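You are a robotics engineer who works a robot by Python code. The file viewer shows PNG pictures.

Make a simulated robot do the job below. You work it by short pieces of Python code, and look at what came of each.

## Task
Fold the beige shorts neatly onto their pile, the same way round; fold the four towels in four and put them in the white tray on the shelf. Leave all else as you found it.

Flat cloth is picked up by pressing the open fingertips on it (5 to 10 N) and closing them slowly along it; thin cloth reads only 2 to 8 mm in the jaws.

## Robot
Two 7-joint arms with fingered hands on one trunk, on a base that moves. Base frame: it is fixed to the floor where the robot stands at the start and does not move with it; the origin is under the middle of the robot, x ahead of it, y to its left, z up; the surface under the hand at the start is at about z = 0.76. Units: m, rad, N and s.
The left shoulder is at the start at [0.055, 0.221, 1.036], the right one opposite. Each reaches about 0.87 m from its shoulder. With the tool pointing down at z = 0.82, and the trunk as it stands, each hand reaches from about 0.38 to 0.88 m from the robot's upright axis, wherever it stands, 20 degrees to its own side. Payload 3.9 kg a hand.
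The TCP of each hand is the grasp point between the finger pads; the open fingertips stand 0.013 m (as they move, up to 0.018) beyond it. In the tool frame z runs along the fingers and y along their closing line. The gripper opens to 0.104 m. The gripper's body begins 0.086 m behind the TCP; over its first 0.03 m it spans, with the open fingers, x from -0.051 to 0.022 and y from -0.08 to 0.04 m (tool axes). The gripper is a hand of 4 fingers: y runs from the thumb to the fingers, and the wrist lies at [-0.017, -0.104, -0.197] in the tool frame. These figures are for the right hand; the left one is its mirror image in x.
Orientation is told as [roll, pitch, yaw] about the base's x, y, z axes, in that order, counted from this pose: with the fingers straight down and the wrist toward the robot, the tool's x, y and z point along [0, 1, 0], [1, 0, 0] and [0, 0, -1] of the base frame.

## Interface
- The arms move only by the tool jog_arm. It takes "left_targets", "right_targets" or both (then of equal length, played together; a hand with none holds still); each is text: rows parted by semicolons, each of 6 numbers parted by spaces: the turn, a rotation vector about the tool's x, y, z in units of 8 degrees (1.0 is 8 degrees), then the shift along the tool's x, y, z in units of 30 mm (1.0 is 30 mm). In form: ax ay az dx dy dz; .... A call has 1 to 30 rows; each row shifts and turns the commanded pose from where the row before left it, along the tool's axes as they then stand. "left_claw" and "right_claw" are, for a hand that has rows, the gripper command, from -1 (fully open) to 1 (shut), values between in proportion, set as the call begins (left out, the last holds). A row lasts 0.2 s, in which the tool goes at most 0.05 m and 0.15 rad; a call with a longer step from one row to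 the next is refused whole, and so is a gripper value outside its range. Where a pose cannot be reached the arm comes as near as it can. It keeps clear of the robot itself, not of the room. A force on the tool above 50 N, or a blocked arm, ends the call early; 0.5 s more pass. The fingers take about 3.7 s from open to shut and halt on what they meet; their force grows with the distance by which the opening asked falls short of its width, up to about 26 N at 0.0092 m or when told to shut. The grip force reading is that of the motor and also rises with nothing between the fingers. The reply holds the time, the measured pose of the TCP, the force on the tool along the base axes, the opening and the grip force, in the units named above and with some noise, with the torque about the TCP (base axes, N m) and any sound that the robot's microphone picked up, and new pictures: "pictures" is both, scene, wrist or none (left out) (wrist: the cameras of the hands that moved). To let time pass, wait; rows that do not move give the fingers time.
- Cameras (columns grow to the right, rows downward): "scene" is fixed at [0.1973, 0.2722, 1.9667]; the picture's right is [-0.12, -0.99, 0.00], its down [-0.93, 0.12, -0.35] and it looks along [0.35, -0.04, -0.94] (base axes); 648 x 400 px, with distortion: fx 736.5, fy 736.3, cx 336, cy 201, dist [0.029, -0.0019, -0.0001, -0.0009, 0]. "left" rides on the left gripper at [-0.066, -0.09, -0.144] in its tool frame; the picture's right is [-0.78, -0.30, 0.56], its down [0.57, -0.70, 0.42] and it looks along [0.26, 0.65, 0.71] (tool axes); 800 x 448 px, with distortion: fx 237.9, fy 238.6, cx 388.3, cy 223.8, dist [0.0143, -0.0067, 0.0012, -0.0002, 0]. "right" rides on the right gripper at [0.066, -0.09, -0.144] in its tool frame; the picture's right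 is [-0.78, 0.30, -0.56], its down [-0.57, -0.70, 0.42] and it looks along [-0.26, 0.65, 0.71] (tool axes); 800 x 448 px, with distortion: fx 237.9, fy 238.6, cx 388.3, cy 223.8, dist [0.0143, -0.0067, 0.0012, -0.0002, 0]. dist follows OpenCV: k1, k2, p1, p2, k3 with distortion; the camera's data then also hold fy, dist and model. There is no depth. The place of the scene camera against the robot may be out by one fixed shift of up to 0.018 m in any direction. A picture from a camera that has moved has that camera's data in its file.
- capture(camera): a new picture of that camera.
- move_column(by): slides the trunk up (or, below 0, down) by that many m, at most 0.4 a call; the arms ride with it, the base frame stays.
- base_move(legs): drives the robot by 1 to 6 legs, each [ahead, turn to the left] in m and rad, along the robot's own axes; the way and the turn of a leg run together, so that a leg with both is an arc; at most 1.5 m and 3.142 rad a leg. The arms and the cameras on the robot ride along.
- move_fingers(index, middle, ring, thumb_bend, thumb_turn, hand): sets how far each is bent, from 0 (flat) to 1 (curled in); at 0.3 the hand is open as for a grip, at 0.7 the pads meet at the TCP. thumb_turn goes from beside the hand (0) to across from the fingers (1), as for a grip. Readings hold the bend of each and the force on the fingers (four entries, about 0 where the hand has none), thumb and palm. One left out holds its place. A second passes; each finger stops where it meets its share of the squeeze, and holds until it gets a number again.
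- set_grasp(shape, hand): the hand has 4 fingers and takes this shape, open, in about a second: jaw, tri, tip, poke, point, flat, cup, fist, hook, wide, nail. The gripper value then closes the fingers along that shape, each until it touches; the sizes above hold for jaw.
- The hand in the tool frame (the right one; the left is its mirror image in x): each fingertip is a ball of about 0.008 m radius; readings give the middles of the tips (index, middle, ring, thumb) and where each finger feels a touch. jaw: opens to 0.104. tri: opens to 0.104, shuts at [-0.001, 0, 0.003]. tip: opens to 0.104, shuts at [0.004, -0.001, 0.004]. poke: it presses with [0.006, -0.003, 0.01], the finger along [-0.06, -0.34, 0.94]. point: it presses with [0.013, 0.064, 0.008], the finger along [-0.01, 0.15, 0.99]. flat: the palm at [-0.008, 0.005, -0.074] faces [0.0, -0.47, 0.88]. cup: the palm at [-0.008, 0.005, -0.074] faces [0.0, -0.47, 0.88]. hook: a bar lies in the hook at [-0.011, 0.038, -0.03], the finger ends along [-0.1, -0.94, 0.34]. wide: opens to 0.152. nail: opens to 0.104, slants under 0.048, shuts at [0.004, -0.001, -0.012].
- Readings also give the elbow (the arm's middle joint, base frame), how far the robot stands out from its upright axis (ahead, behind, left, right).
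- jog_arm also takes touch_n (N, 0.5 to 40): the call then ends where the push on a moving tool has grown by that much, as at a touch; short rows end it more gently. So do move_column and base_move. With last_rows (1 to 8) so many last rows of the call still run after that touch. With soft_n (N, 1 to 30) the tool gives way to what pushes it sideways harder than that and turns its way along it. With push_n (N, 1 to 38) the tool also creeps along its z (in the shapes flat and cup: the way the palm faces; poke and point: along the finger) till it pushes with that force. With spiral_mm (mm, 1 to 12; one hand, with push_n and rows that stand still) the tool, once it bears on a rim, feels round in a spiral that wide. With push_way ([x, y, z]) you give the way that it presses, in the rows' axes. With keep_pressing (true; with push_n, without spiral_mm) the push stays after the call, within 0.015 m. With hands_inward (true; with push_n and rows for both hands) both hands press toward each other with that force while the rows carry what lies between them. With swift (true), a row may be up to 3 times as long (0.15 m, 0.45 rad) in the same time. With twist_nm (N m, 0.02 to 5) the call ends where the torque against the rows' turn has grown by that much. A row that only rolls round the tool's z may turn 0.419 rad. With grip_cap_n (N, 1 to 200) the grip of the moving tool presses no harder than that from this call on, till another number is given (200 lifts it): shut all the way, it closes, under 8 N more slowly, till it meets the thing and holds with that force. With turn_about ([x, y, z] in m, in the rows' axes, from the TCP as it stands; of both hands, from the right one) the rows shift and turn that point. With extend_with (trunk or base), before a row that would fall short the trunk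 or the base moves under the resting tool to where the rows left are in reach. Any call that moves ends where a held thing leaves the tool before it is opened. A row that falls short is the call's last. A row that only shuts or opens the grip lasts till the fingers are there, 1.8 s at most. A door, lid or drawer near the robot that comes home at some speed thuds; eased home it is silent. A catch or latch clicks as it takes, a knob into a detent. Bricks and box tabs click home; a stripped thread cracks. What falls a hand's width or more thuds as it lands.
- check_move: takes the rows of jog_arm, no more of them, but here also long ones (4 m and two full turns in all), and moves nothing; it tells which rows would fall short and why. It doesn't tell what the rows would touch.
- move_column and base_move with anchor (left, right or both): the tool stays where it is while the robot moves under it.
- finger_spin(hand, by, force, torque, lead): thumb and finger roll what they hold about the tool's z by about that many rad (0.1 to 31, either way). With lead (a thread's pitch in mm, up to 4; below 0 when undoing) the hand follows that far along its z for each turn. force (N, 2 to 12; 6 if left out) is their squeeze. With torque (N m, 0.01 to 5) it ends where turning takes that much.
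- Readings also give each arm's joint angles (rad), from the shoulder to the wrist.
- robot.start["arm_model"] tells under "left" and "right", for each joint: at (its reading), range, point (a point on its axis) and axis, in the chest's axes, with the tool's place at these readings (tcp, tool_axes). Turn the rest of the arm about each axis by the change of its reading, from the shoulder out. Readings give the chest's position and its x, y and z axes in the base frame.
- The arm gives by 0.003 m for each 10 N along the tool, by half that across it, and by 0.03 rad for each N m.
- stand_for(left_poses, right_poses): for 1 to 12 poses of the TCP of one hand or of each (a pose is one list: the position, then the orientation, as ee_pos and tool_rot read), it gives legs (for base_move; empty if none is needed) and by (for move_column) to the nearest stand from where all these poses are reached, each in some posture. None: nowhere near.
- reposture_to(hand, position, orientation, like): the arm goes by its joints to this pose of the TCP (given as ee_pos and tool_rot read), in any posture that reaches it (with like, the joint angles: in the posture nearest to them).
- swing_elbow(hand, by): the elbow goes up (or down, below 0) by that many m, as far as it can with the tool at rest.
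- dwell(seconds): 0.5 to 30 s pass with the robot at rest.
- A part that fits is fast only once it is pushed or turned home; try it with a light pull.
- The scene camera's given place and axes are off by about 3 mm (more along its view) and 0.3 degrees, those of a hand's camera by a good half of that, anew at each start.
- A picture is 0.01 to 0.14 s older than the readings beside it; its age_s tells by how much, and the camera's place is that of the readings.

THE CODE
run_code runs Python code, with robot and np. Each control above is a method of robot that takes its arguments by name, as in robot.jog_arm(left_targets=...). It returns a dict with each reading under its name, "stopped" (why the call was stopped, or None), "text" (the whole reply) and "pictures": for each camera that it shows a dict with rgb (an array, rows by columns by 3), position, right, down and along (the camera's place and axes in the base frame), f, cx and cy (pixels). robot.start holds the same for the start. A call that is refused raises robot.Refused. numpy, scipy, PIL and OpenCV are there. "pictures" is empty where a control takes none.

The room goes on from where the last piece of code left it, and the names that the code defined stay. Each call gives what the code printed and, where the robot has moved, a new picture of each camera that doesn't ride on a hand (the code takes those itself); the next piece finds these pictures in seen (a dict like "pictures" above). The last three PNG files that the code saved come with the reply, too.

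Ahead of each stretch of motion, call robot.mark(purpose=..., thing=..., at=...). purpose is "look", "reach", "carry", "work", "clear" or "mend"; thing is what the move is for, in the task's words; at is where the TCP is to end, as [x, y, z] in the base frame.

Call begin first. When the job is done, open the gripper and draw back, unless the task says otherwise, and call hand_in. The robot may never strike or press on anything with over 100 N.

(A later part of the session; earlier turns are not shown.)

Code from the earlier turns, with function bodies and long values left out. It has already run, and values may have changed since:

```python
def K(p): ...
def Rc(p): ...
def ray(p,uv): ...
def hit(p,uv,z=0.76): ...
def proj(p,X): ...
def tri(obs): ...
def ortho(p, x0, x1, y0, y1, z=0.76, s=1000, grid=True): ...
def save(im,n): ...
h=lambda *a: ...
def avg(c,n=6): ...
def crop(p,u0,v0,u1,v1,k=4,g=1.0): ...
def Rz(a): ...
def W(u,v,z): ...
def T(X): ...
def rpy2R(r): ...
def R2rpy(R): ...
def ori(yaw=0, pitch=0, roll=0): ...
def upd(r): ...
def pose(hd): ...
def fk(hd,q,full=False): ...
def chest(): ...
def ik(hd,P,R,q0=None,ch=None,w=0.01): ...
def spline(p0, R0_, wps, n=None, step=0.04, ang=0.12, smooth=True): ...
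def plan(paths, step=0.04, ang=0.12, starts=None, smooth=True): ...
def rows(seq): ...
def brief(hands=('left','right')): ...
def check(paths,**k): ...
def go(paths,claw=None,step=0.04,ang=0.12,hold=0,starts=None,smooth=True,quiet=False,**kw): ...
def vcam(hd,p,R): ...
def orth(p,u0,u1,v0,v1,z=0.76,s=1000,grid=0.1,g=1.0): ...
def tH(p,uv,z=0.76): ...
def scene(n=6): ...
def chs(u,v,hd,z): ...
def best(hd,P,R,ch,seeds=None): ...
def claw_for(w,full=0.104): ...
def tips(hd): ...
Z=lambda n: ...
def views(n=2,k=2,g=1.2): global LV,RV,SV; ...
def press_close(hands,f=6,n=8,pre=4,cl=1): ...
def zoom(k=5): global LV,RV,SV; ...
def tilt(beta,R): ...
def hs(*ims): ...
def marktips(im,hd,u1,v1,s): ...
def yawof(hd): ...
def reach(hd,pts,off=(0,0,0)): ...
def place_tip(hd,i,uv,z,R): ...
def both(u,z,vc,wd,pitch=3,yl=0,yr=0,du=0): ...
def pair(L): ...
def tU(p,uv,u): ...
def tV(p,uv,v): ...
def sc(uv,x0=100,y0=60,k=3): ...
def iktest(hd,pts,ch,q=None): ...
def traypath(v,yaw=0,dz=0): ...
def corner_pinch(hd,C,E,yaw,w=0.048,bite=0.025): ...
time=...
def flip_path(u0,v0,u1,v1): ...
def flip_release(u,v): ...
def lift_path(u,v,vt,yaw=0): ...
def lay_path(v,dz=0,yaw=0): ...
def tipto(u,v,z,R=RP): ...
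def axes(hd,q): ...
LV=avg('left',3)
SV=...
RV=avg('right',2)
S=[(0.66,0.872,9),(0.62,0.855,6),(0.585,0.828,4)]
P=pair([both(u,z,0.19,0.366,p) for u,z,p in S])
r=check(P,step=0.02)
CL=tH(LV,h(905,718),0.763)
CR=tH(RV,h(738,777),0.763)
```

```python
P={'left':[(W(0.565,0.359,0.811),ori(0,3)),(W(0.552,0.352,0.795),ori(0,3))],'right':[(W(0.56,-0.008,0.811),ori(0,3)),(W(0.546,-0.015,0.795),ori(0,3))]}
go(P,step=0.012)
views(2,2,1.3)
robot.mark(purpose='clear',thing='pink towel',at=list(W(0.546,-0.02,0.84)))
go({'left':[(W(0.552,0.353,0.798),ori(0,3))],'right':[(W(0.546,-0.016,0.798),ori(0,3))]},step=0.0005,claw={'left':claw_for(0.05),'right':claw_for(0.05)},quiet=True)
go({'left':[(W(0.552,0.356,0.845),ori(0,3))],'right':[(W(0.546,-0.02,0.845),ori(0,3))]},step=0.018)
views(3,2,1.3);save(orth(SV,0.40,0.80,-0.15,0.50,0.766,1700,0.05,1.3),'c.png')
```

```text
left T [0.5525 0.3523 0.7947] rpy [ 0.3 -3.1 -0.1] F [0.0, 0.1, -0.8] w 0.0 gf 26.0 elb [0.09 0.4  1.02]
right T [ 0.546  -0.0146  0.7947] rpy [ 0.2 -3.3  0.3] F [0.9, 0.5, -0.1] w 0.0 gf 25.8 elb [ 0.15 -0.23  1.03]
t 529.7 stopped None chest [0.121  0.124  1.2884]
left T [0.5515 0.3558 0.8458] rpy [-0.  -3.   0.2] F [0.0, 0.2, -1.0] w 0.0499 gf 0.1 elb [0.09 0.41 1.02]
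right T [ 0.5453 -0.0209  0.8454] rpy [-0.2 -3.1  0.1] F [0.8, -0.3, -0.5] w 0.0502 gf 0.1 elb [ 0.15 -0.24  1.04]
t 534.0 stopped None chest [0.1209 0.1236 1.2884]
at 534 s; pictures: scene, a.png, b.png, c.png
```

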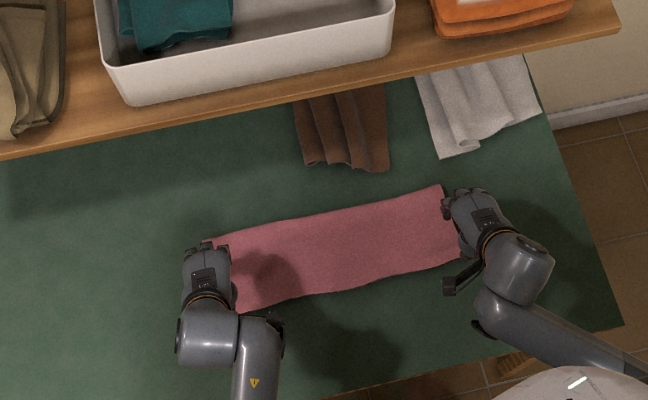

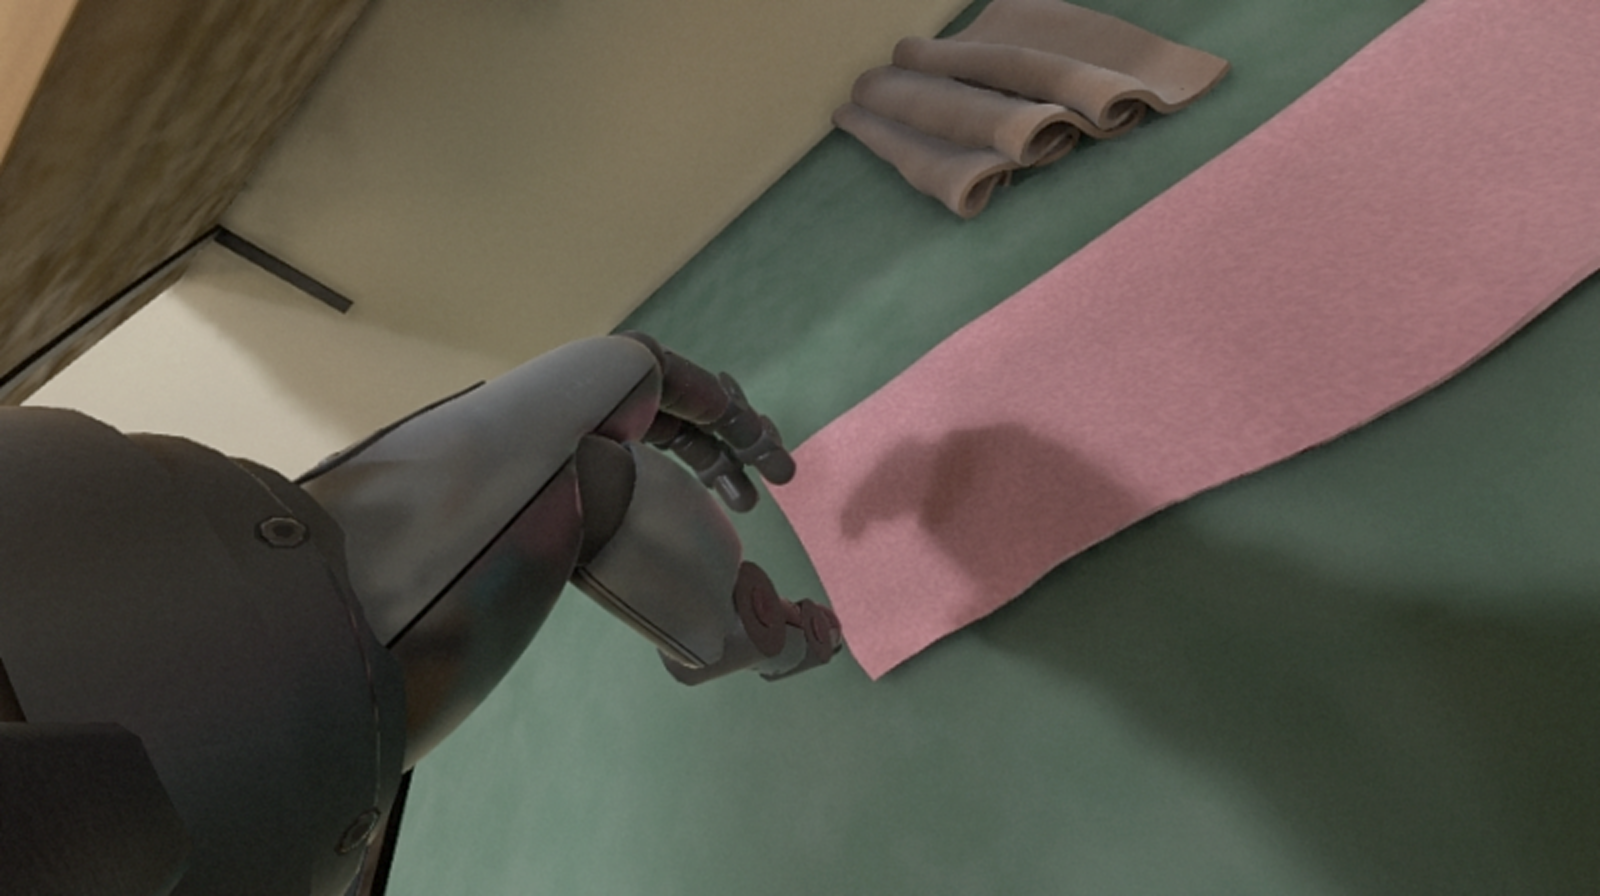

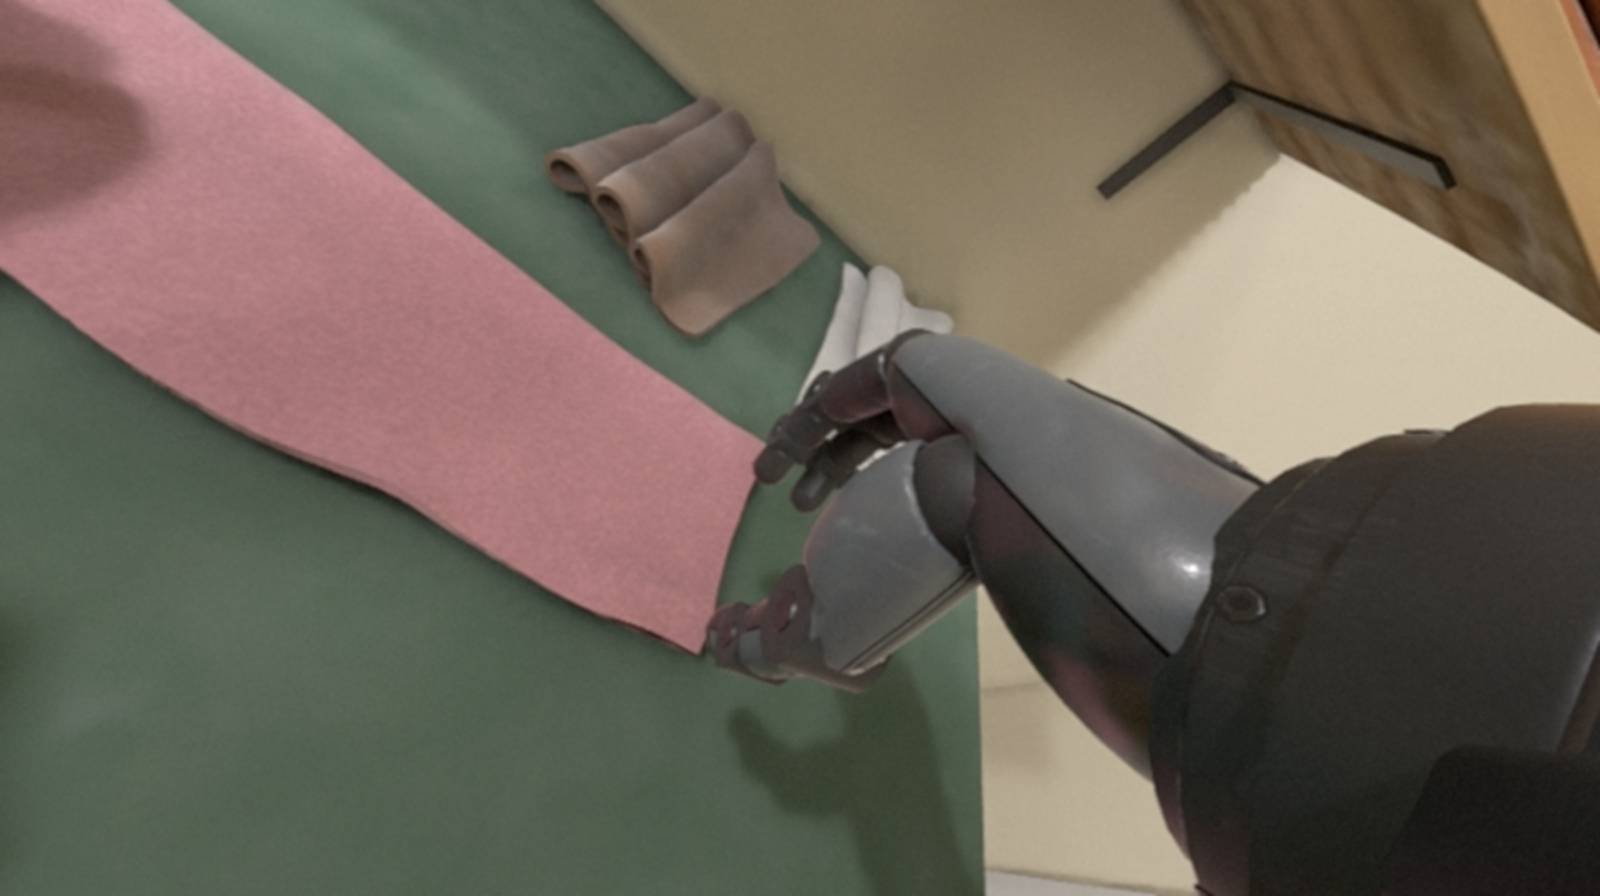

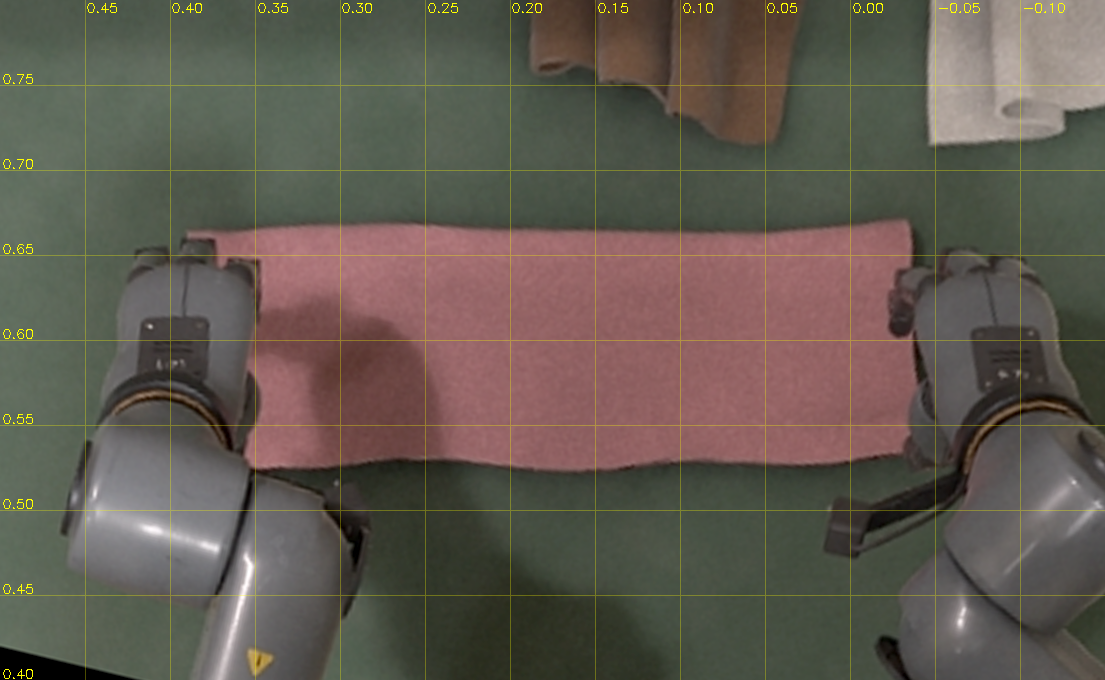

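```python
print('L yaw+90 at left end');iktest('left',[((0.595,0.36,0.775),ori(y,-8)) for y in (45,60,75,90)],None)
print('R yaw+88 at left end');iktest('right',[((0.595,v,0.775),ori(88,-4)) for v in (0.28,0.32,0.365)],None)
print('L reversed flip end');iktest('left',[((0.595,v,0.80),ori(-90,p)) for v,p in ((0.02,-33),(0.02,-20),(0.0,-10),(-0.02,-8),(-0.06,-4),(-0.12,-4))],None)
```

```text
L yaw+90 at left end
   [0.595 0.36  0.775] err 0.0 0.0 q [-0.1  -0.02 -0.26  1.63 -0.48 -1.27  1.07] elb [0.18 0.33 1.  ] wr [0.53 0.32 0.98]
   [0.595 0.36  0.775] err 0.0 0.0 q [-0.06 -0.1  -0.22  1.56 -0.59 -1.37  1.29] elb [0.2  0.31 1.  ] wr [0.54 0.3  0.98]
   [0.595 0.36  0.775] err 0.0 0.0 q [-0.   -0.16 -0.17  1.49 -0.67 -1.47  1.51] elb [0.22 0.3  1.  ] wr [0.56 0.29 0.98]
   [0.595 0.36  0.775] err 0.0 0.0 q [ 0.07 -0.22 -0.11  1.41 -0.71 -1.57  1.73] elb [0.23 0.28 1.01] wr [0.58 0.28 0.98]
R yaw+88 at left end
   [0.595 0.28  0.775] err 0.0 0.0 q [ 0.56 -0.01 -0.9   1.17  0.78 -1.01 -0.65] elb [ 0.36 -0.05  1.05] wr [0.61 0.19 0.98]
   [0.595 0.32  0.775] err 0.0 0.0 q [ 0.64 -0.12 -0.92  1.    0.79 -0.96 -0.64] elb [ 0.37 -0.02  1.07] wr [0.61 0.23 0.98]
   [0.595 0.365 0.775] err 0.0 0.0 q [ 0.78 -0.28 -0.93  0.72  0.85 -0.87 -0.67] elb [0.38 0.03 1.1 ] wr [0.61 0.27 0.98]
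L reversed flip end
   [0.595 0.02  0.8  ] err 0.0 0.0 q [ 0.64 -0.29 -0.77  0.91  0.32 -1.44 -0.64] elb [0.35 0.23 1.08] wr [0.61 0.   1.02]
   [0.595 0.02  0.8  ] err 0.0 0.0 q [ 0.5  -0.2  -0.7   1.14  0.38 -1.39 -0.75] elb [0.33 0.26 1.05] wr [0.61 0.05 1.02]
   [0.595 0.    0.8  ] err 0.0 0.0 q [ 0.45 -0.2  -0.64  1.19  0.47 -1.3  -0.83] elb [0.32 0.27 1.04] wr [0.61 0.07 1.01]
   [ 0.595 -0.02   0.8  ] err 0.0 0.0 q [ 0.47 -0.23 -0.64  1.14  0.49 -1.25 -0.83] elb [0.33 0.26 1.05] wr [0.61 0.06 1.01]
   [ 0.595 -0.06   0.8  ] err 0.0 0.0 q [ 0.53 -0.29 -0.63  1.02  0.53 -1.16 -0.85] elb [0.33 0.24 1.06] wr [0.61 0.03 1.  ]
   [ 0.595 -0.12   0.8  ] err 0.0 0.0 q [ 0.78 -0.37 -0.79  0.7   0.74 -0.96 -0.75] elb [0.37 0.2  1.11] wr [ 0.61 -0.03  1.  ]
at 534 s; pictures: none, as the robot has not moved
```

```python
am=robot.start['arm_model']
try: print([j['range'] for j in am['left']['joints']])
except Exception as e: print(am['left'])
print('A: left yaw +90'); r=check({'left':[(W(0.58,0.37,0.85),ori(45,-2)),(W(0.595,0.36,0.79),ori(88,-8))]},step=0.04,ang=0.14)
print('B: right at left end'); r=check({'right':[(W(0.58,0.15,0.86),ori(45,0)),(W(0.595,0.33,0.83),ori(85,-3)),(W(0.595,0.365,0.785),ori(88,-4))],'left':[(W(0.53,0.48,0.87),ori(-10,0)),(W(0.52,0.58,0.88),ori(-30,0)),(W(0.52,0.60,0.88),ori(-30,0))]},step=0.04,ang=0.14)
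print('C: left reversed flip'); r=check({'left':[(W(0.595,0.37,0.82),ori(-88,4)),(W(0.595,0.2,0.90),ori(-90,-15)),(W(0.595,0.02,0.80),ori(-90,-30)),(W(0.595,-0.07,0.79),ori(-90,-4))],'right':[(W(0.55,-0.2,0.86),ori(20,3))]*4},step=0.04,ang=0.14)
```

```text
{'at': [-0.80931, 1.83661, 0.98384, 2.42147, 1.35211, -1.07408, 0.99833], 'range': [[-1.15192, 2.96706], [-0.40143, 2.56563], [-2.56563, 2.56563], [0.03491, 2.51327], [-2.86234, 2.86234], [-2.00713, 2.00713], [-3.00197, 3.00197]], 'point': [[0.0699, 0.1535, 0.0001], [0.055, 0.2211, 0.0062], [0.0528, 0.3045, 0.0298], [0.0771, 0.4985, 0.0903], [0.1715, 0.4363, 0.0897], [0.3675, 0.2984, 0.1001], [0.4008, 0.2984, 0.0563]], 'axis': [[0.0, -0.9553, -0.2956], [0.6901, 0.2139, -0.6913], [0.0248, -0.9617, -0.2729], [0.174, 0.2729, -0.9462], [-0.6679, 0.7388, 0.0903], [-0.6686, -0.5423, -0.5088], [-0.6057, 0.0003, 0.7957]], 'slides': [False, False, False, False, False, False, False], 'tcp': [0.4729, 0.2816, -0.0959], 'tool_axes': [[-0.0003, 1.0, -0.0006], [1.0, 0.0003, 0.0049], [0.0049, -0.0006, -1.0]]}
A: left yaw +90
12 rows: every row is in reach
left fingertips at the last pose, as now bent (base frame): [[0.56, 0.454, 0.781], [0.539, 0.453, 0.781], [0.518, 0.452, 0.785], [0.555, 0.387, 0.792]]
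B: right at left end
13 rows: every row is in reach
left fingertips at the last pose, as now bent (base frame): [[0.479, 0.63, 0.875], [0.487, 0.649, 0.875], [0.496, 0.668, 0.879], [0.422, 0.666, 0.876]]
right fingertips at the last pose, as now bent (base frame): [[0.54, 0.459, 0.778], [0.561, 0.461, 0.778], [0.582, 0.463, 0.782], [0.555, 0.394, 0.784]]
C: left reversed flip
26 rows: every row is in reach
left fingertips at the last pose, as now bent (base frame): [[0.591, -0.04, 0.785], [0.612, -0.038, 0.785], [0.633, -0.036, 0.789], [0.594, 0.028, 0.79]]
right fingertips at the last pose, as now bent (base frame): [[0.594, -0.115, 0.858], [0.603, -0.134, 0.858], [0.612, -0.153, 0.862], [0.538, -0.154, 0.855]]
at 534 s; pictures: scene
```

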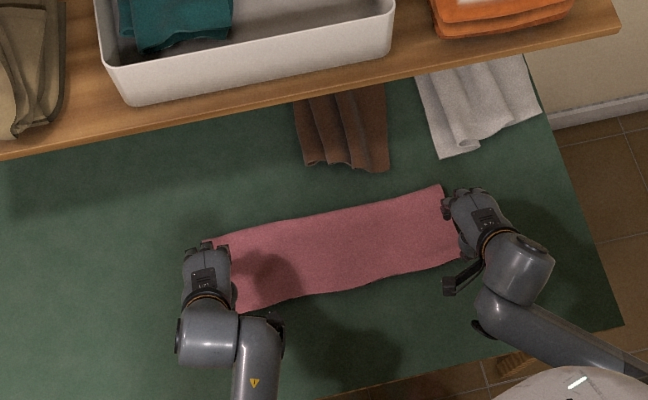

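```python
vL=tH(LV,h(817,572),0.766);vR=tH(RV,h(730,545),0.766);print(vL.round(3),vR.round(3))
def flip_path_R(u0,v0,u1,v1):
    f=[(0.03,0.80,88,-2),(0.135,0.845,89,3),(0.26,0.88,90,8),(0.415,0.903,90,15),(0.60,0.903,90,23),(0.79,0.875,90,30),(0.93,0.835,90,33),(1,0.803,90,33)]
    return [(W(u0+(u1-u0)*s,v0+(v1-v0)*s,z),ori(y,t)) for s,z,y,t in f]
def flip_release_R(u,v):
    go({'right':[(W(u,v-0.002,0.791),ori(90,22))]},step=0.01,quiet=True)
    go({'right':[(W(u,v-0.016,0.791),ori(90,10))]},step=0.003,claw={'right':claw_for(0.036)})
    go({'right':[(W(u,v-0.053,0.789),ori(90,4)),(W(u,v-0.09,0.791),ori(90,3)),(W(u,v-0.105,0.815),ori(88,1)),(W(u-0.01,v-0.125,0.845),ori(80,0))]},step=0.018)
u0=0.592;v0=vL[1]+0.011-0.0345
robot.mark(purpose='reach',thing='pink towel',at=list(W(u0,v0,0.778)))
P={'right':[(W(0.57,0.13,0.86),ori(42,0)),(W(u0,v0-0.035,0.83),ori(83,-3)),(W(u0,v0-0.003,0.80),ori(88,-4)),(W(u0,v0,0.779),ori(88,-4))],
   'left':[(W(0.54,0.47,0.865),ori(-15,0)),(W(0.53,0.56,0.875),ori(-38,0)),(W(0.53,0.568,0.875),ori(-42,0)),(W(0.53,0.57,0.875),ori(-44,0))]}
r=check(P,step=0.04,ang=0.14)
if 'every row' in r['text']:
    go(P,step=0.04,ang=0.14,claw={'right':claw_for(0.052)})
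    print(tips('right').round(3));views(2,2,1.3)
```

```text
[0.579 0.38  0.766] [ 0.586 -0.036  0.766]
12 rows: every row is in reach
left fingertips at the last pose, as now bent (base frame): [[0.486, 0.596, 0.87], [0.499, 0.612, 0.87], [0.512, 0.629, 0.874], [0.439, 0.645, 0.871]]
right fingertips at the last pose, as now bent (base frame): [[0.538, 0.451, 0.772], [0.559, 0.452, 0.772], [0.58, 0.454, 0.776], [0.553, 0.385, 0.778]]
right T [0.5921 0.3578 0.7778] rpy [-0.   4.2 88.2] F [0.9, -0.4, -0.1] w 0.0516 gf 0.1 elb [0.42 0.   1.11]
left T [0.5306 0.5702 0.8742] rpy [ -0.1   0.1 -44.2] F [-0.1, 0.3, -0.4] w 0.0499 gf 0.0 elb [0.13 0.59 1.13]
t 537.4 stopped None chest [0.1212 0.124  1.2889]
[[0.584 0.392 0.77 ]
 [0.605 0.392 0.772]
 [0.625 0.391 0.775]
 [0.591 0.323 0.777]]
at 537 s; pictures: scene, a.png, b.png
```

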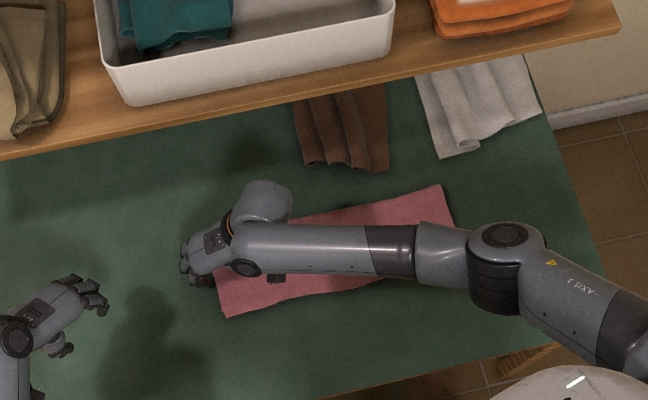

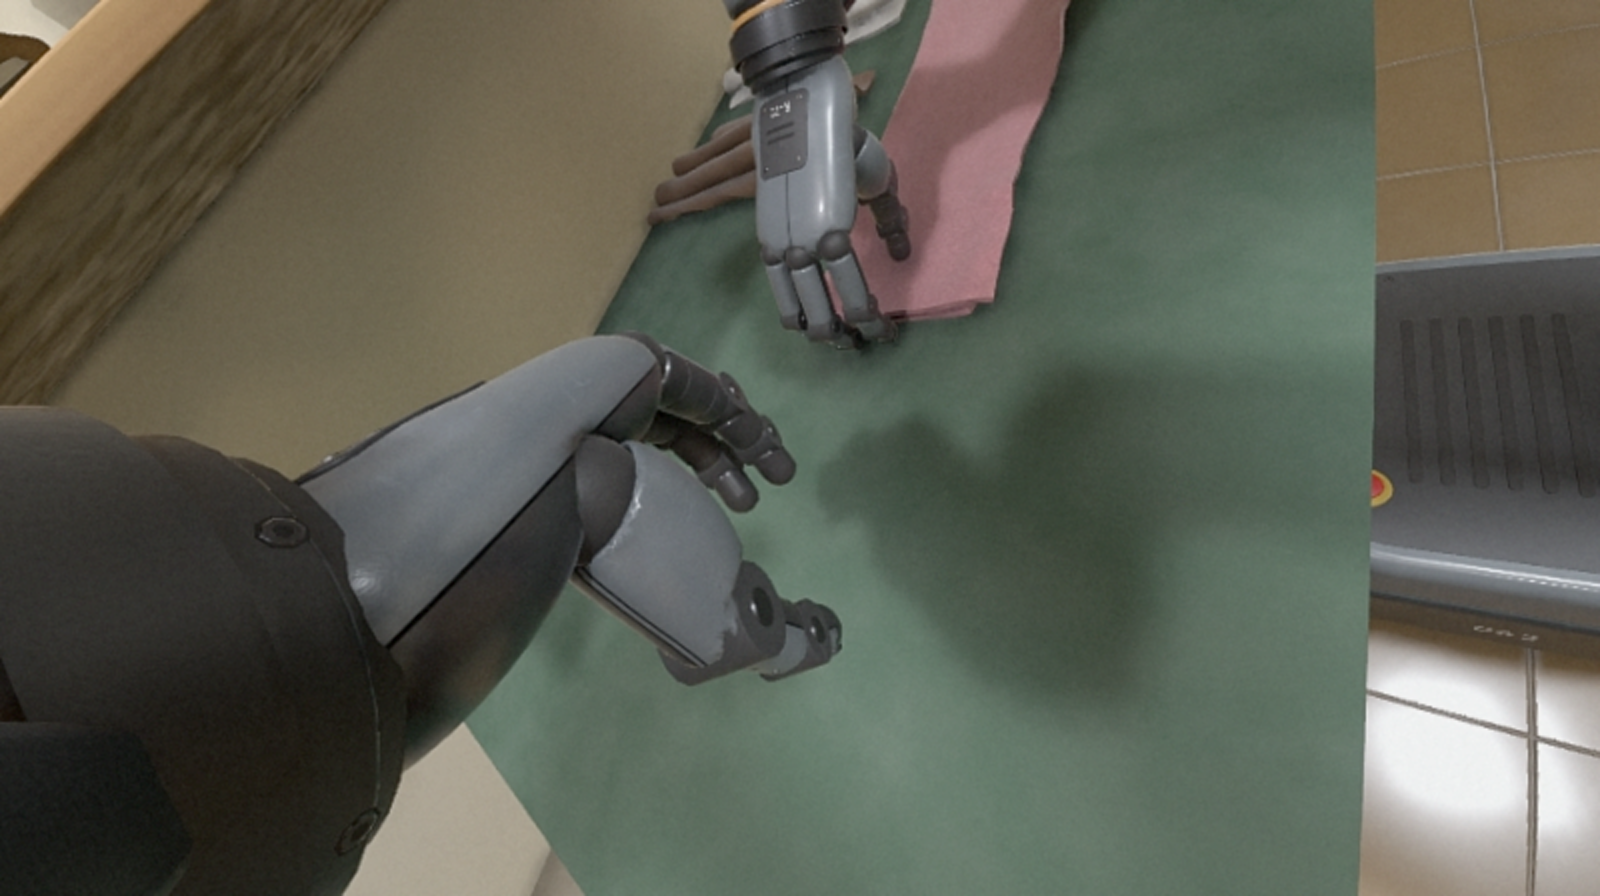

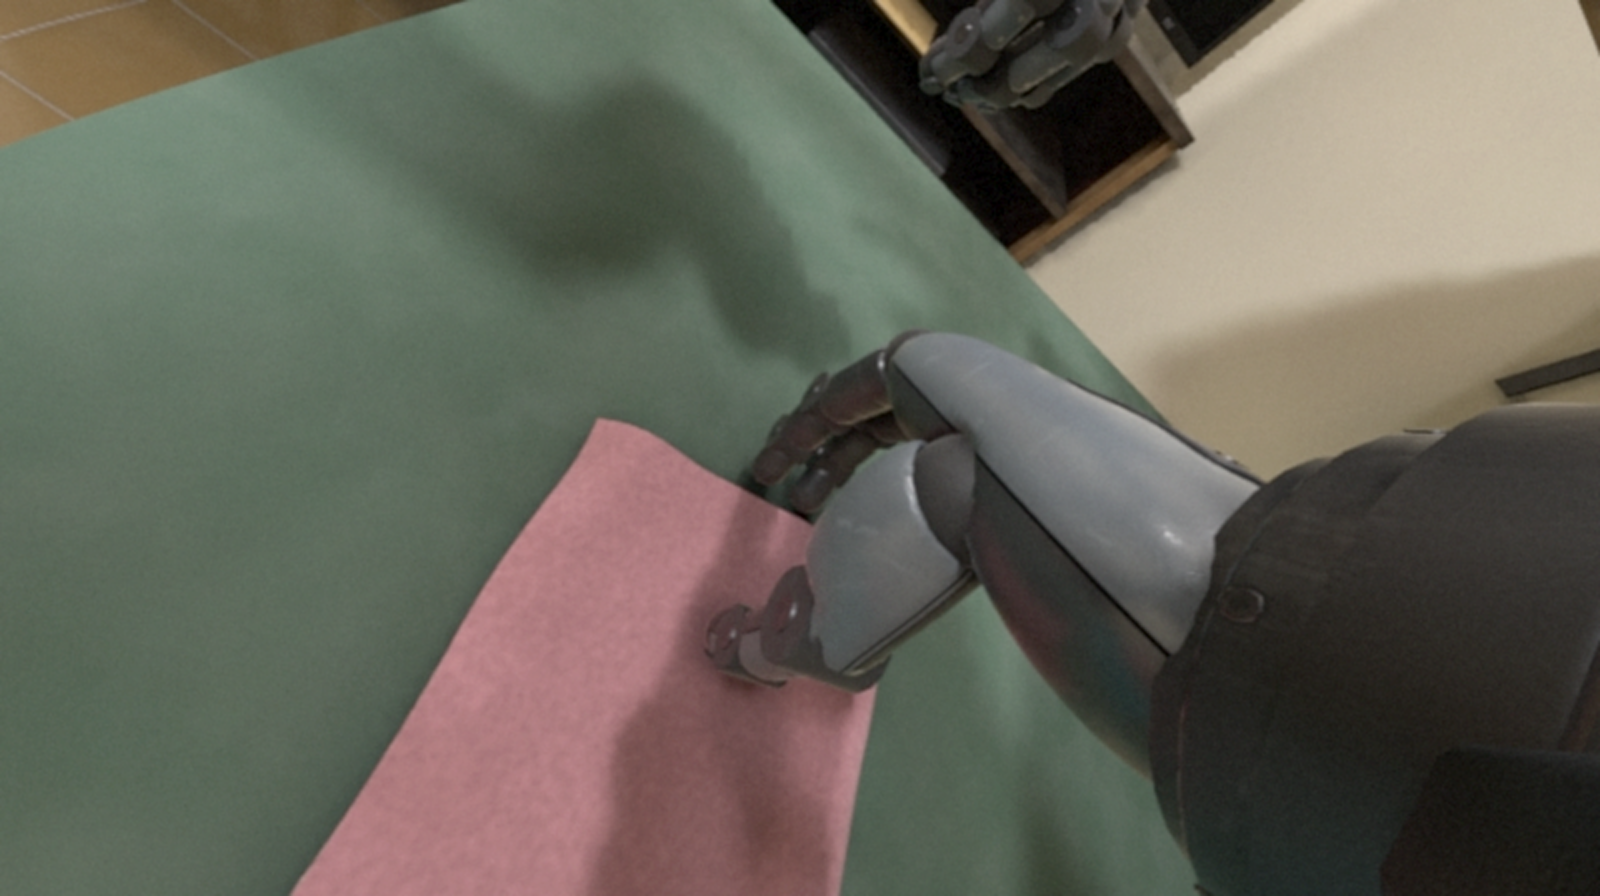

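```python
press_close(['right'],f=6,n=6,pre=4)
u1=0.595;v1=vR[1]+0.062
robot.mark(purpose='work',thing='pink towel',at=list(W(u1,v1,0.803)))
FP=flip_path_R(u0,v0,u1,v1)
r=check({'right':FP},step=0.025)
if 'every row' in r['text']:
    go({'right':FP[:3]},step=0.022)
    views(2,2,1.3)
```

```text
right T [0.5921 0.3581 0.7735] rpy [-0.1  4.1 88.1] F [0.9, 0.2, 4.8] w 0.0519 gf 0.1 elb [0.42 0.   1.11]
t 538.5 stopped None chest [0.1207 0.124  1.2889]
right T [0.5926 0.3565 0.7743] rpy [-0.2  4.4 88.1] F [0.0, -3.5, 6.2] w 0.0 gf 26.1 elb [0.42 0.   1.11]
t 543.1 stopped None chest [0.1203 0.1232 1.289 ]
right [[0.586, 0.357, 0.772], [0.603, 0.357, 0.769], [0.621, 0.356, 0.774], [0.592, 0.337, 0.773]]
17 rows: every row is in reach
right fingertips at the last pose, as now bent (base frame): [[0.58, 0.091, 0.797], [0.598, 0.095, 0.796], [0.616, 0.094, 0.8], [0.59, 0.076, 0.786]]
right T [0.5929 0.2704 0.8773] rpy [ 0.2 -8.1 89.7] F [0.7, -0.1, -0.2] w 0.0 gf 25.9 elb [ 0.43 -0.16  1.12]
t 545.0 stopped None chest [0.1212 0.1235 1.2886]
at 545 s; pictures: scene, a.png, b.png
```

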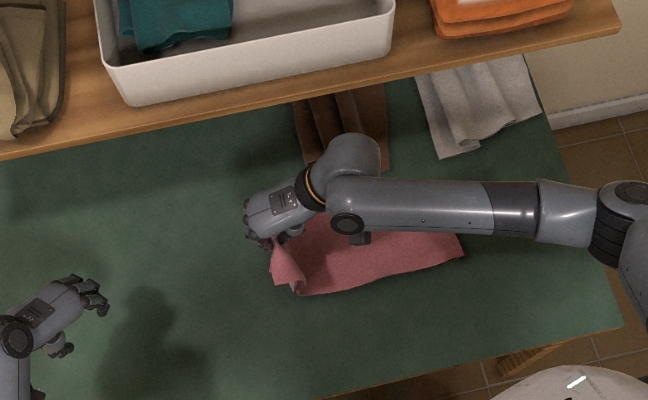

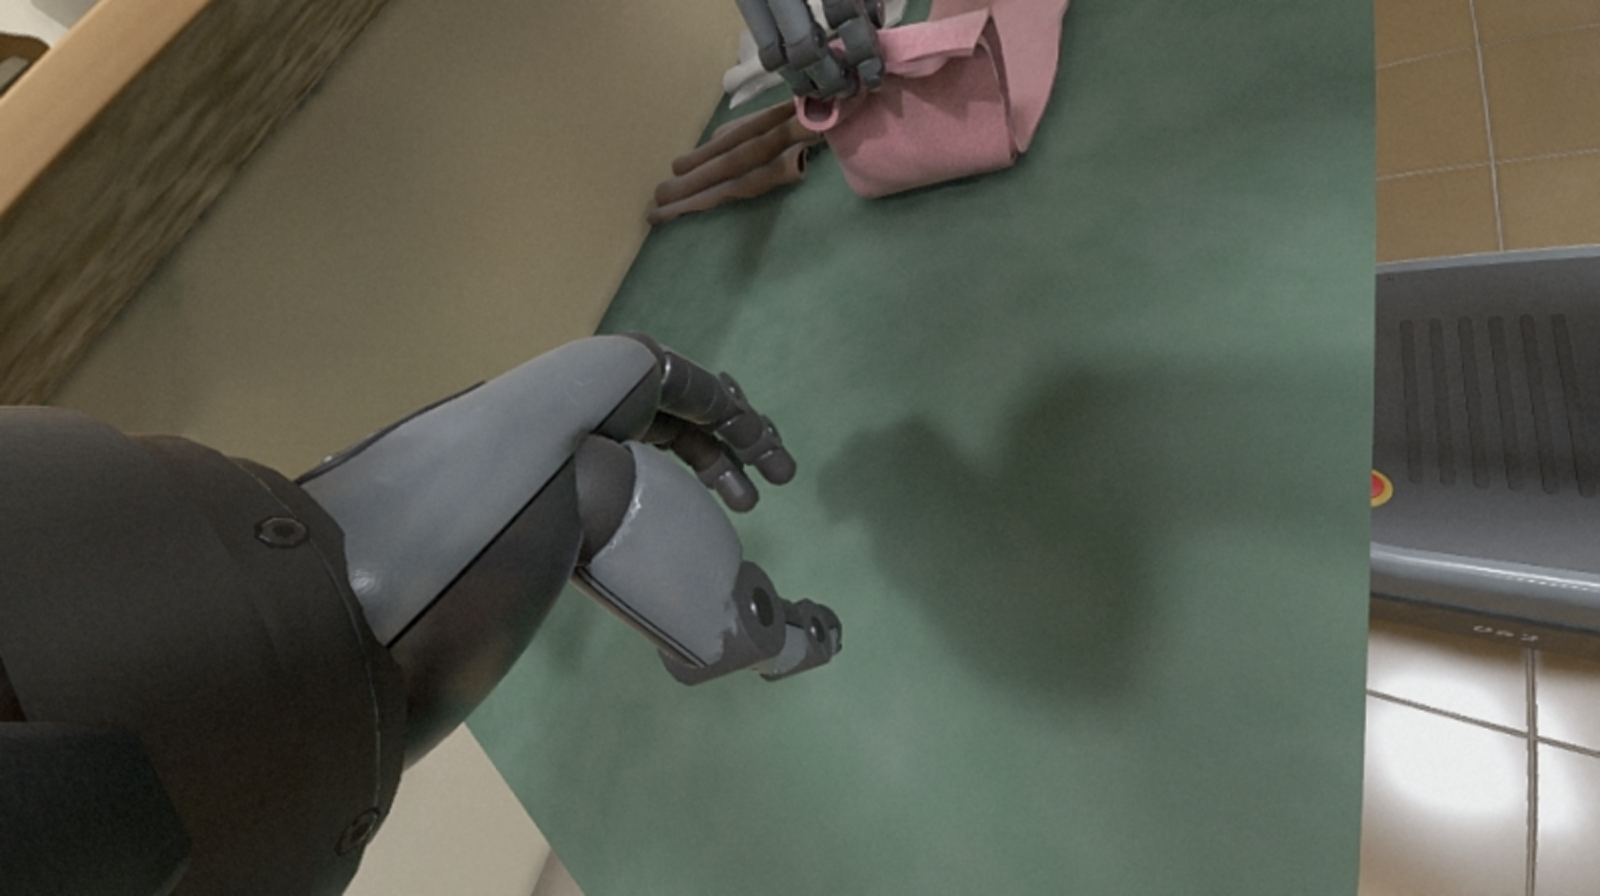

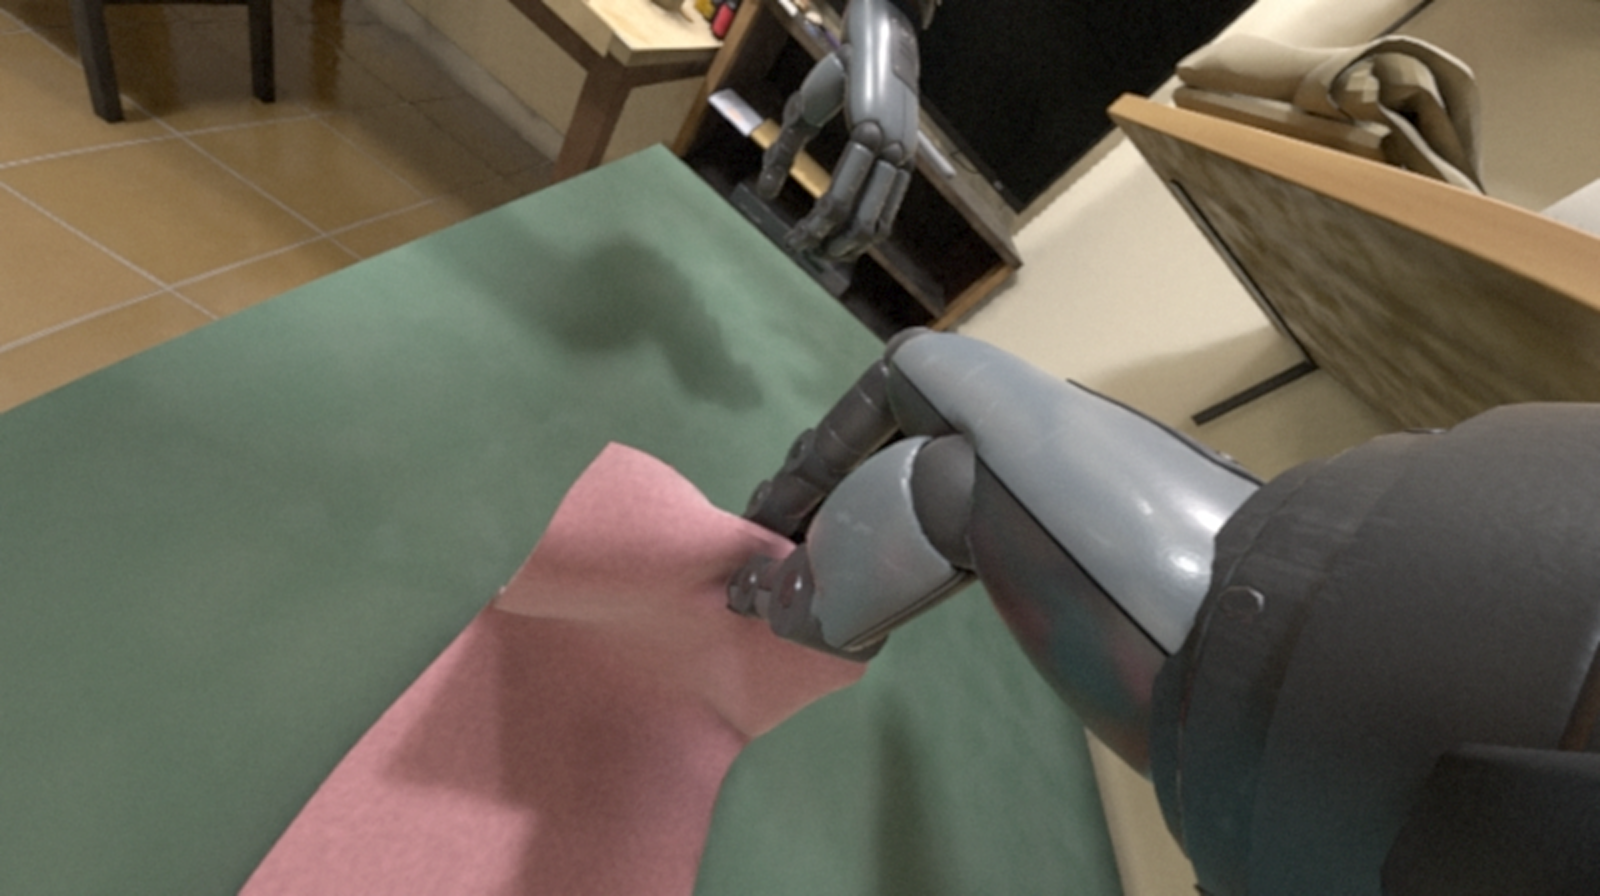

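```python
go({'right':FP[3:]},step=0.022)
views(2,2,1.3);save(orth(SV,0.40,0.80,-0.15,0.35,0.766,1700,0.05,1.3),'c.png')
```

```text
right T [0.5958 0.0267 0.8012] rpy [  0.  -33.   90.1] F [0.2, 0.1, 0.4] w 0.0 gf 26.0 elb [ 0.32 -0.26  1.08]
t 549.2 stopped None chest [0.1214 0.124  1.2894]
at 550 s; pictures: scene, a.png, b.png, c.png
```

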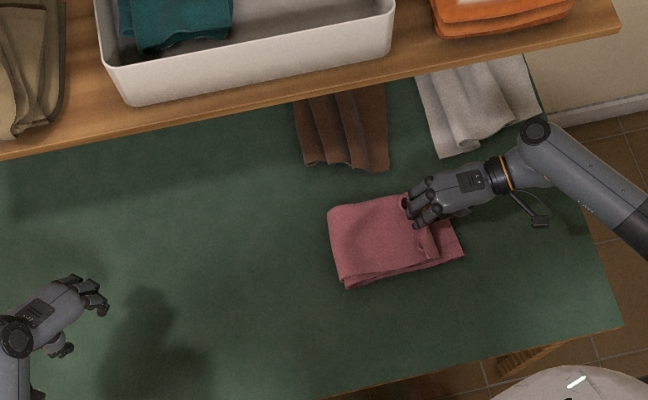

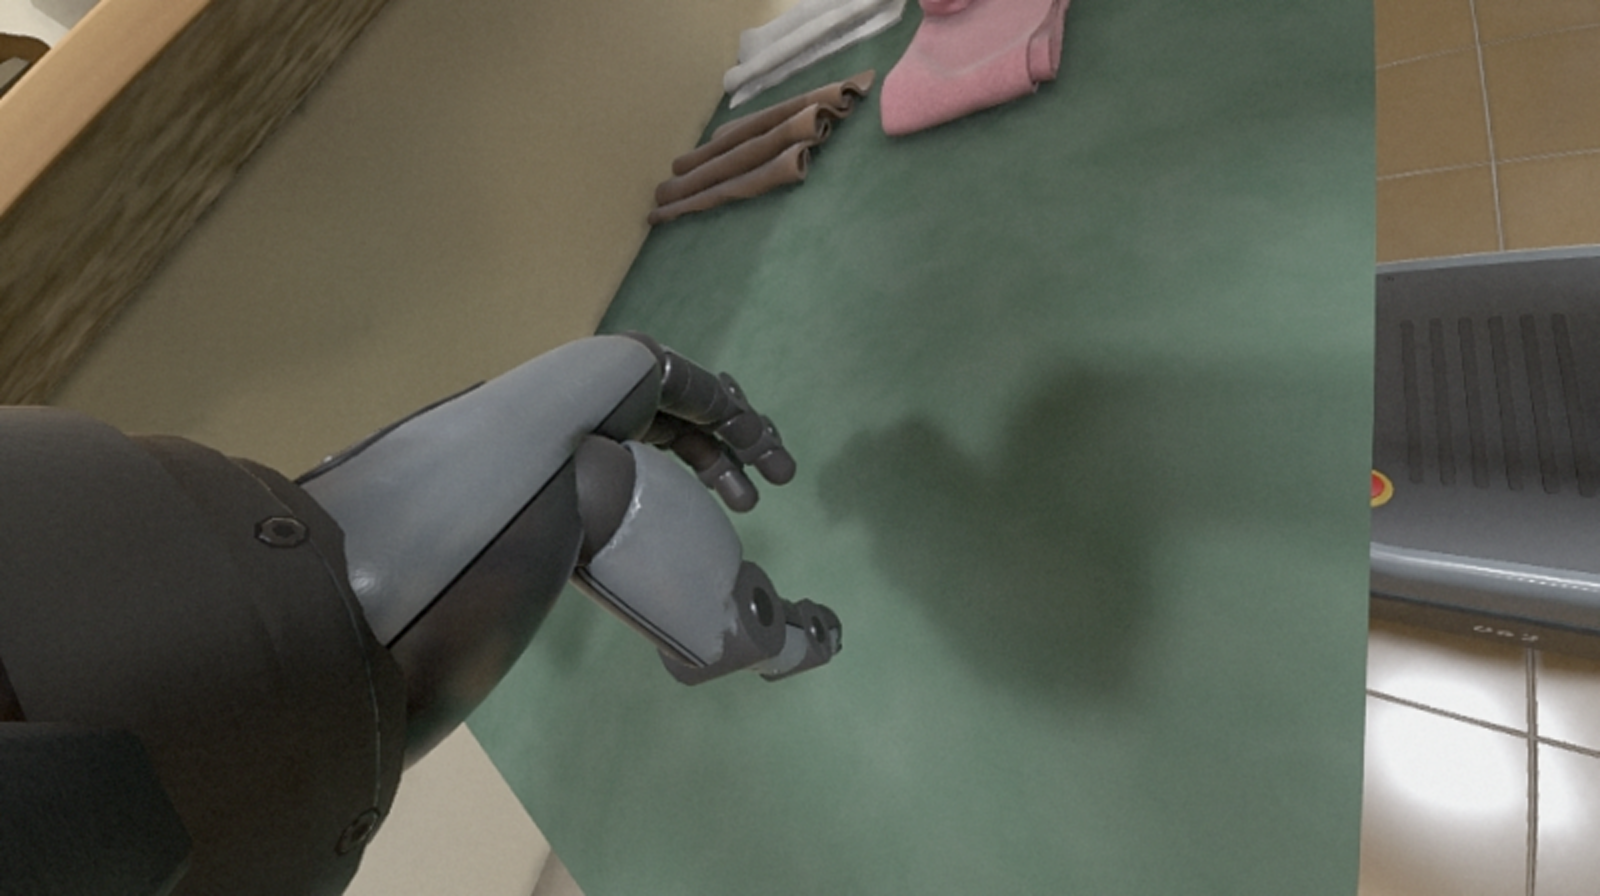

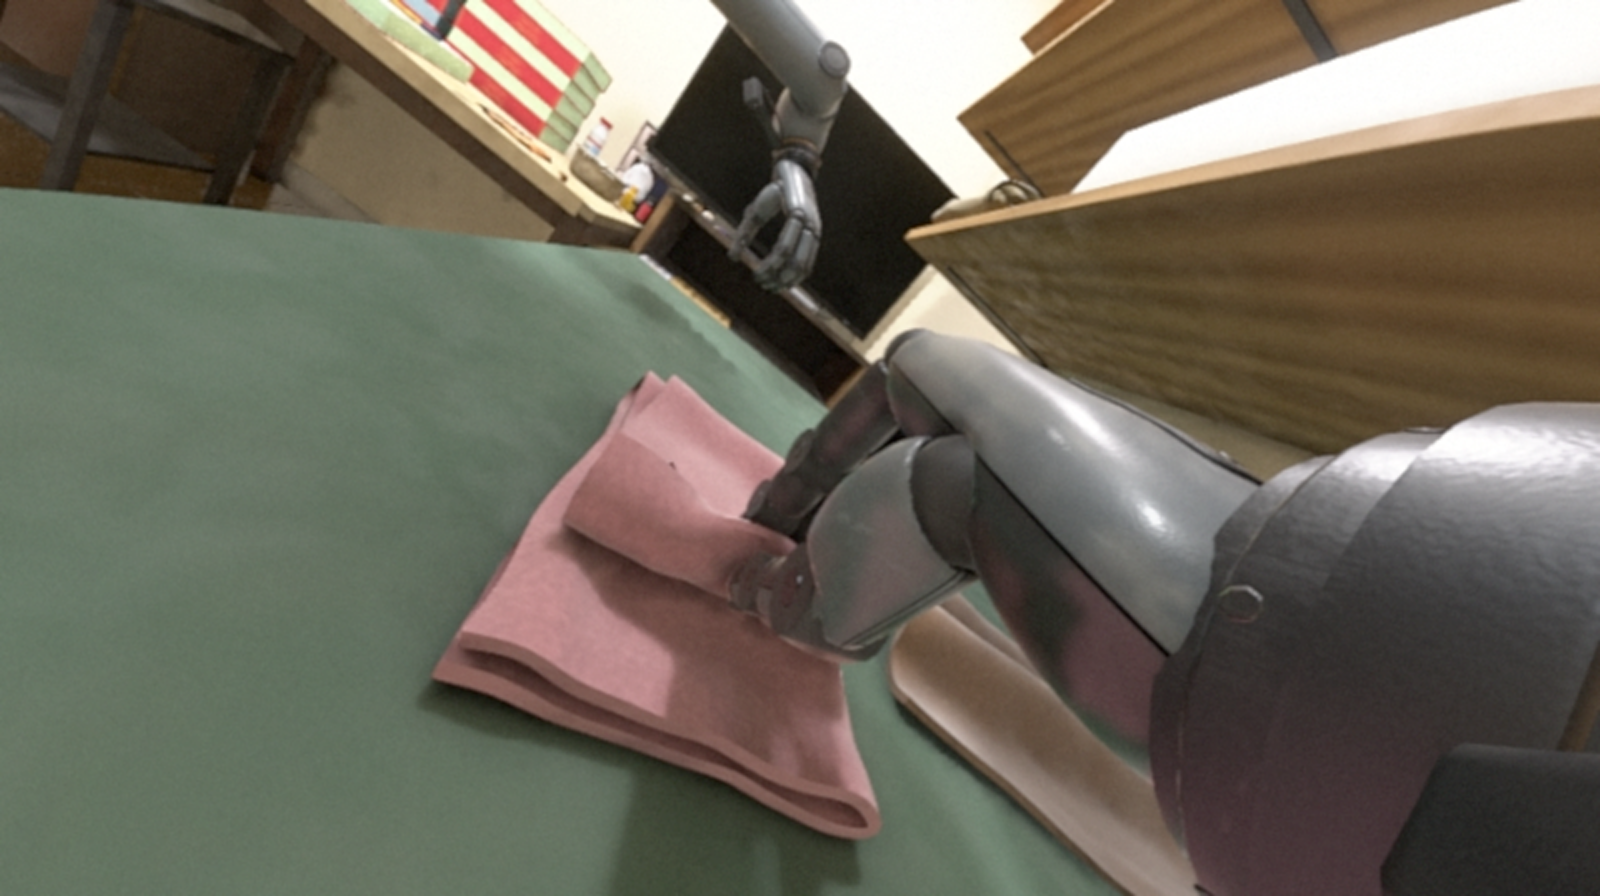

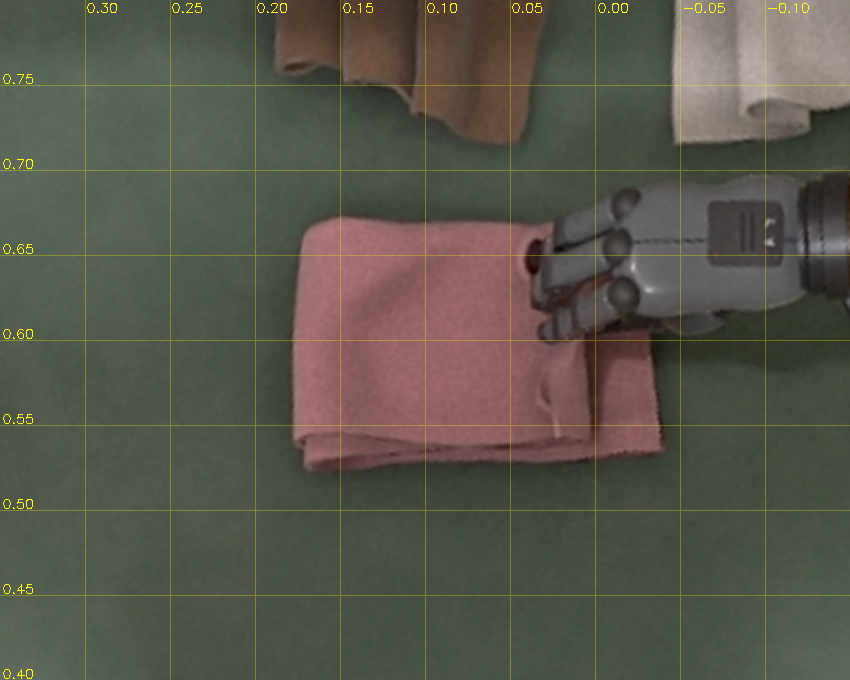

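```python
robot.mark(purpose='clear',thing='pink towel',at=list(W(0.585,v1-0.125,0.845)))
flip_release_R(u1,v1)
views(3,2,1.3);save(orth(SV,0.40,0.80,-0.15,0.35,0.772,1700,0.05,1.3),'c.png')
```

```text
right T [0.5945 0.0097 0.791 ] rpy [-0.2 -9.8 90.1] F [0.1, -0.1, 0.0] w 0.038 gf 0.0 elb [ 0.34 -0.29  1.12]
t 552.2 stopped None chest [0.1212 0.1239 1.2892]
right T [ 0.5845 -0.0985  0.8445] rpy [ 0.2 -0.1 79.7] F [0.8, 0.0, -0.4] w 0.0377 gf 0.0 elb [ 0.3  -0.35  1.19]
t 554.3 stopped None chest [0.121  0.124  1.2899]
at 554 s; pictures: scene, a.png, b.png, c.png
```

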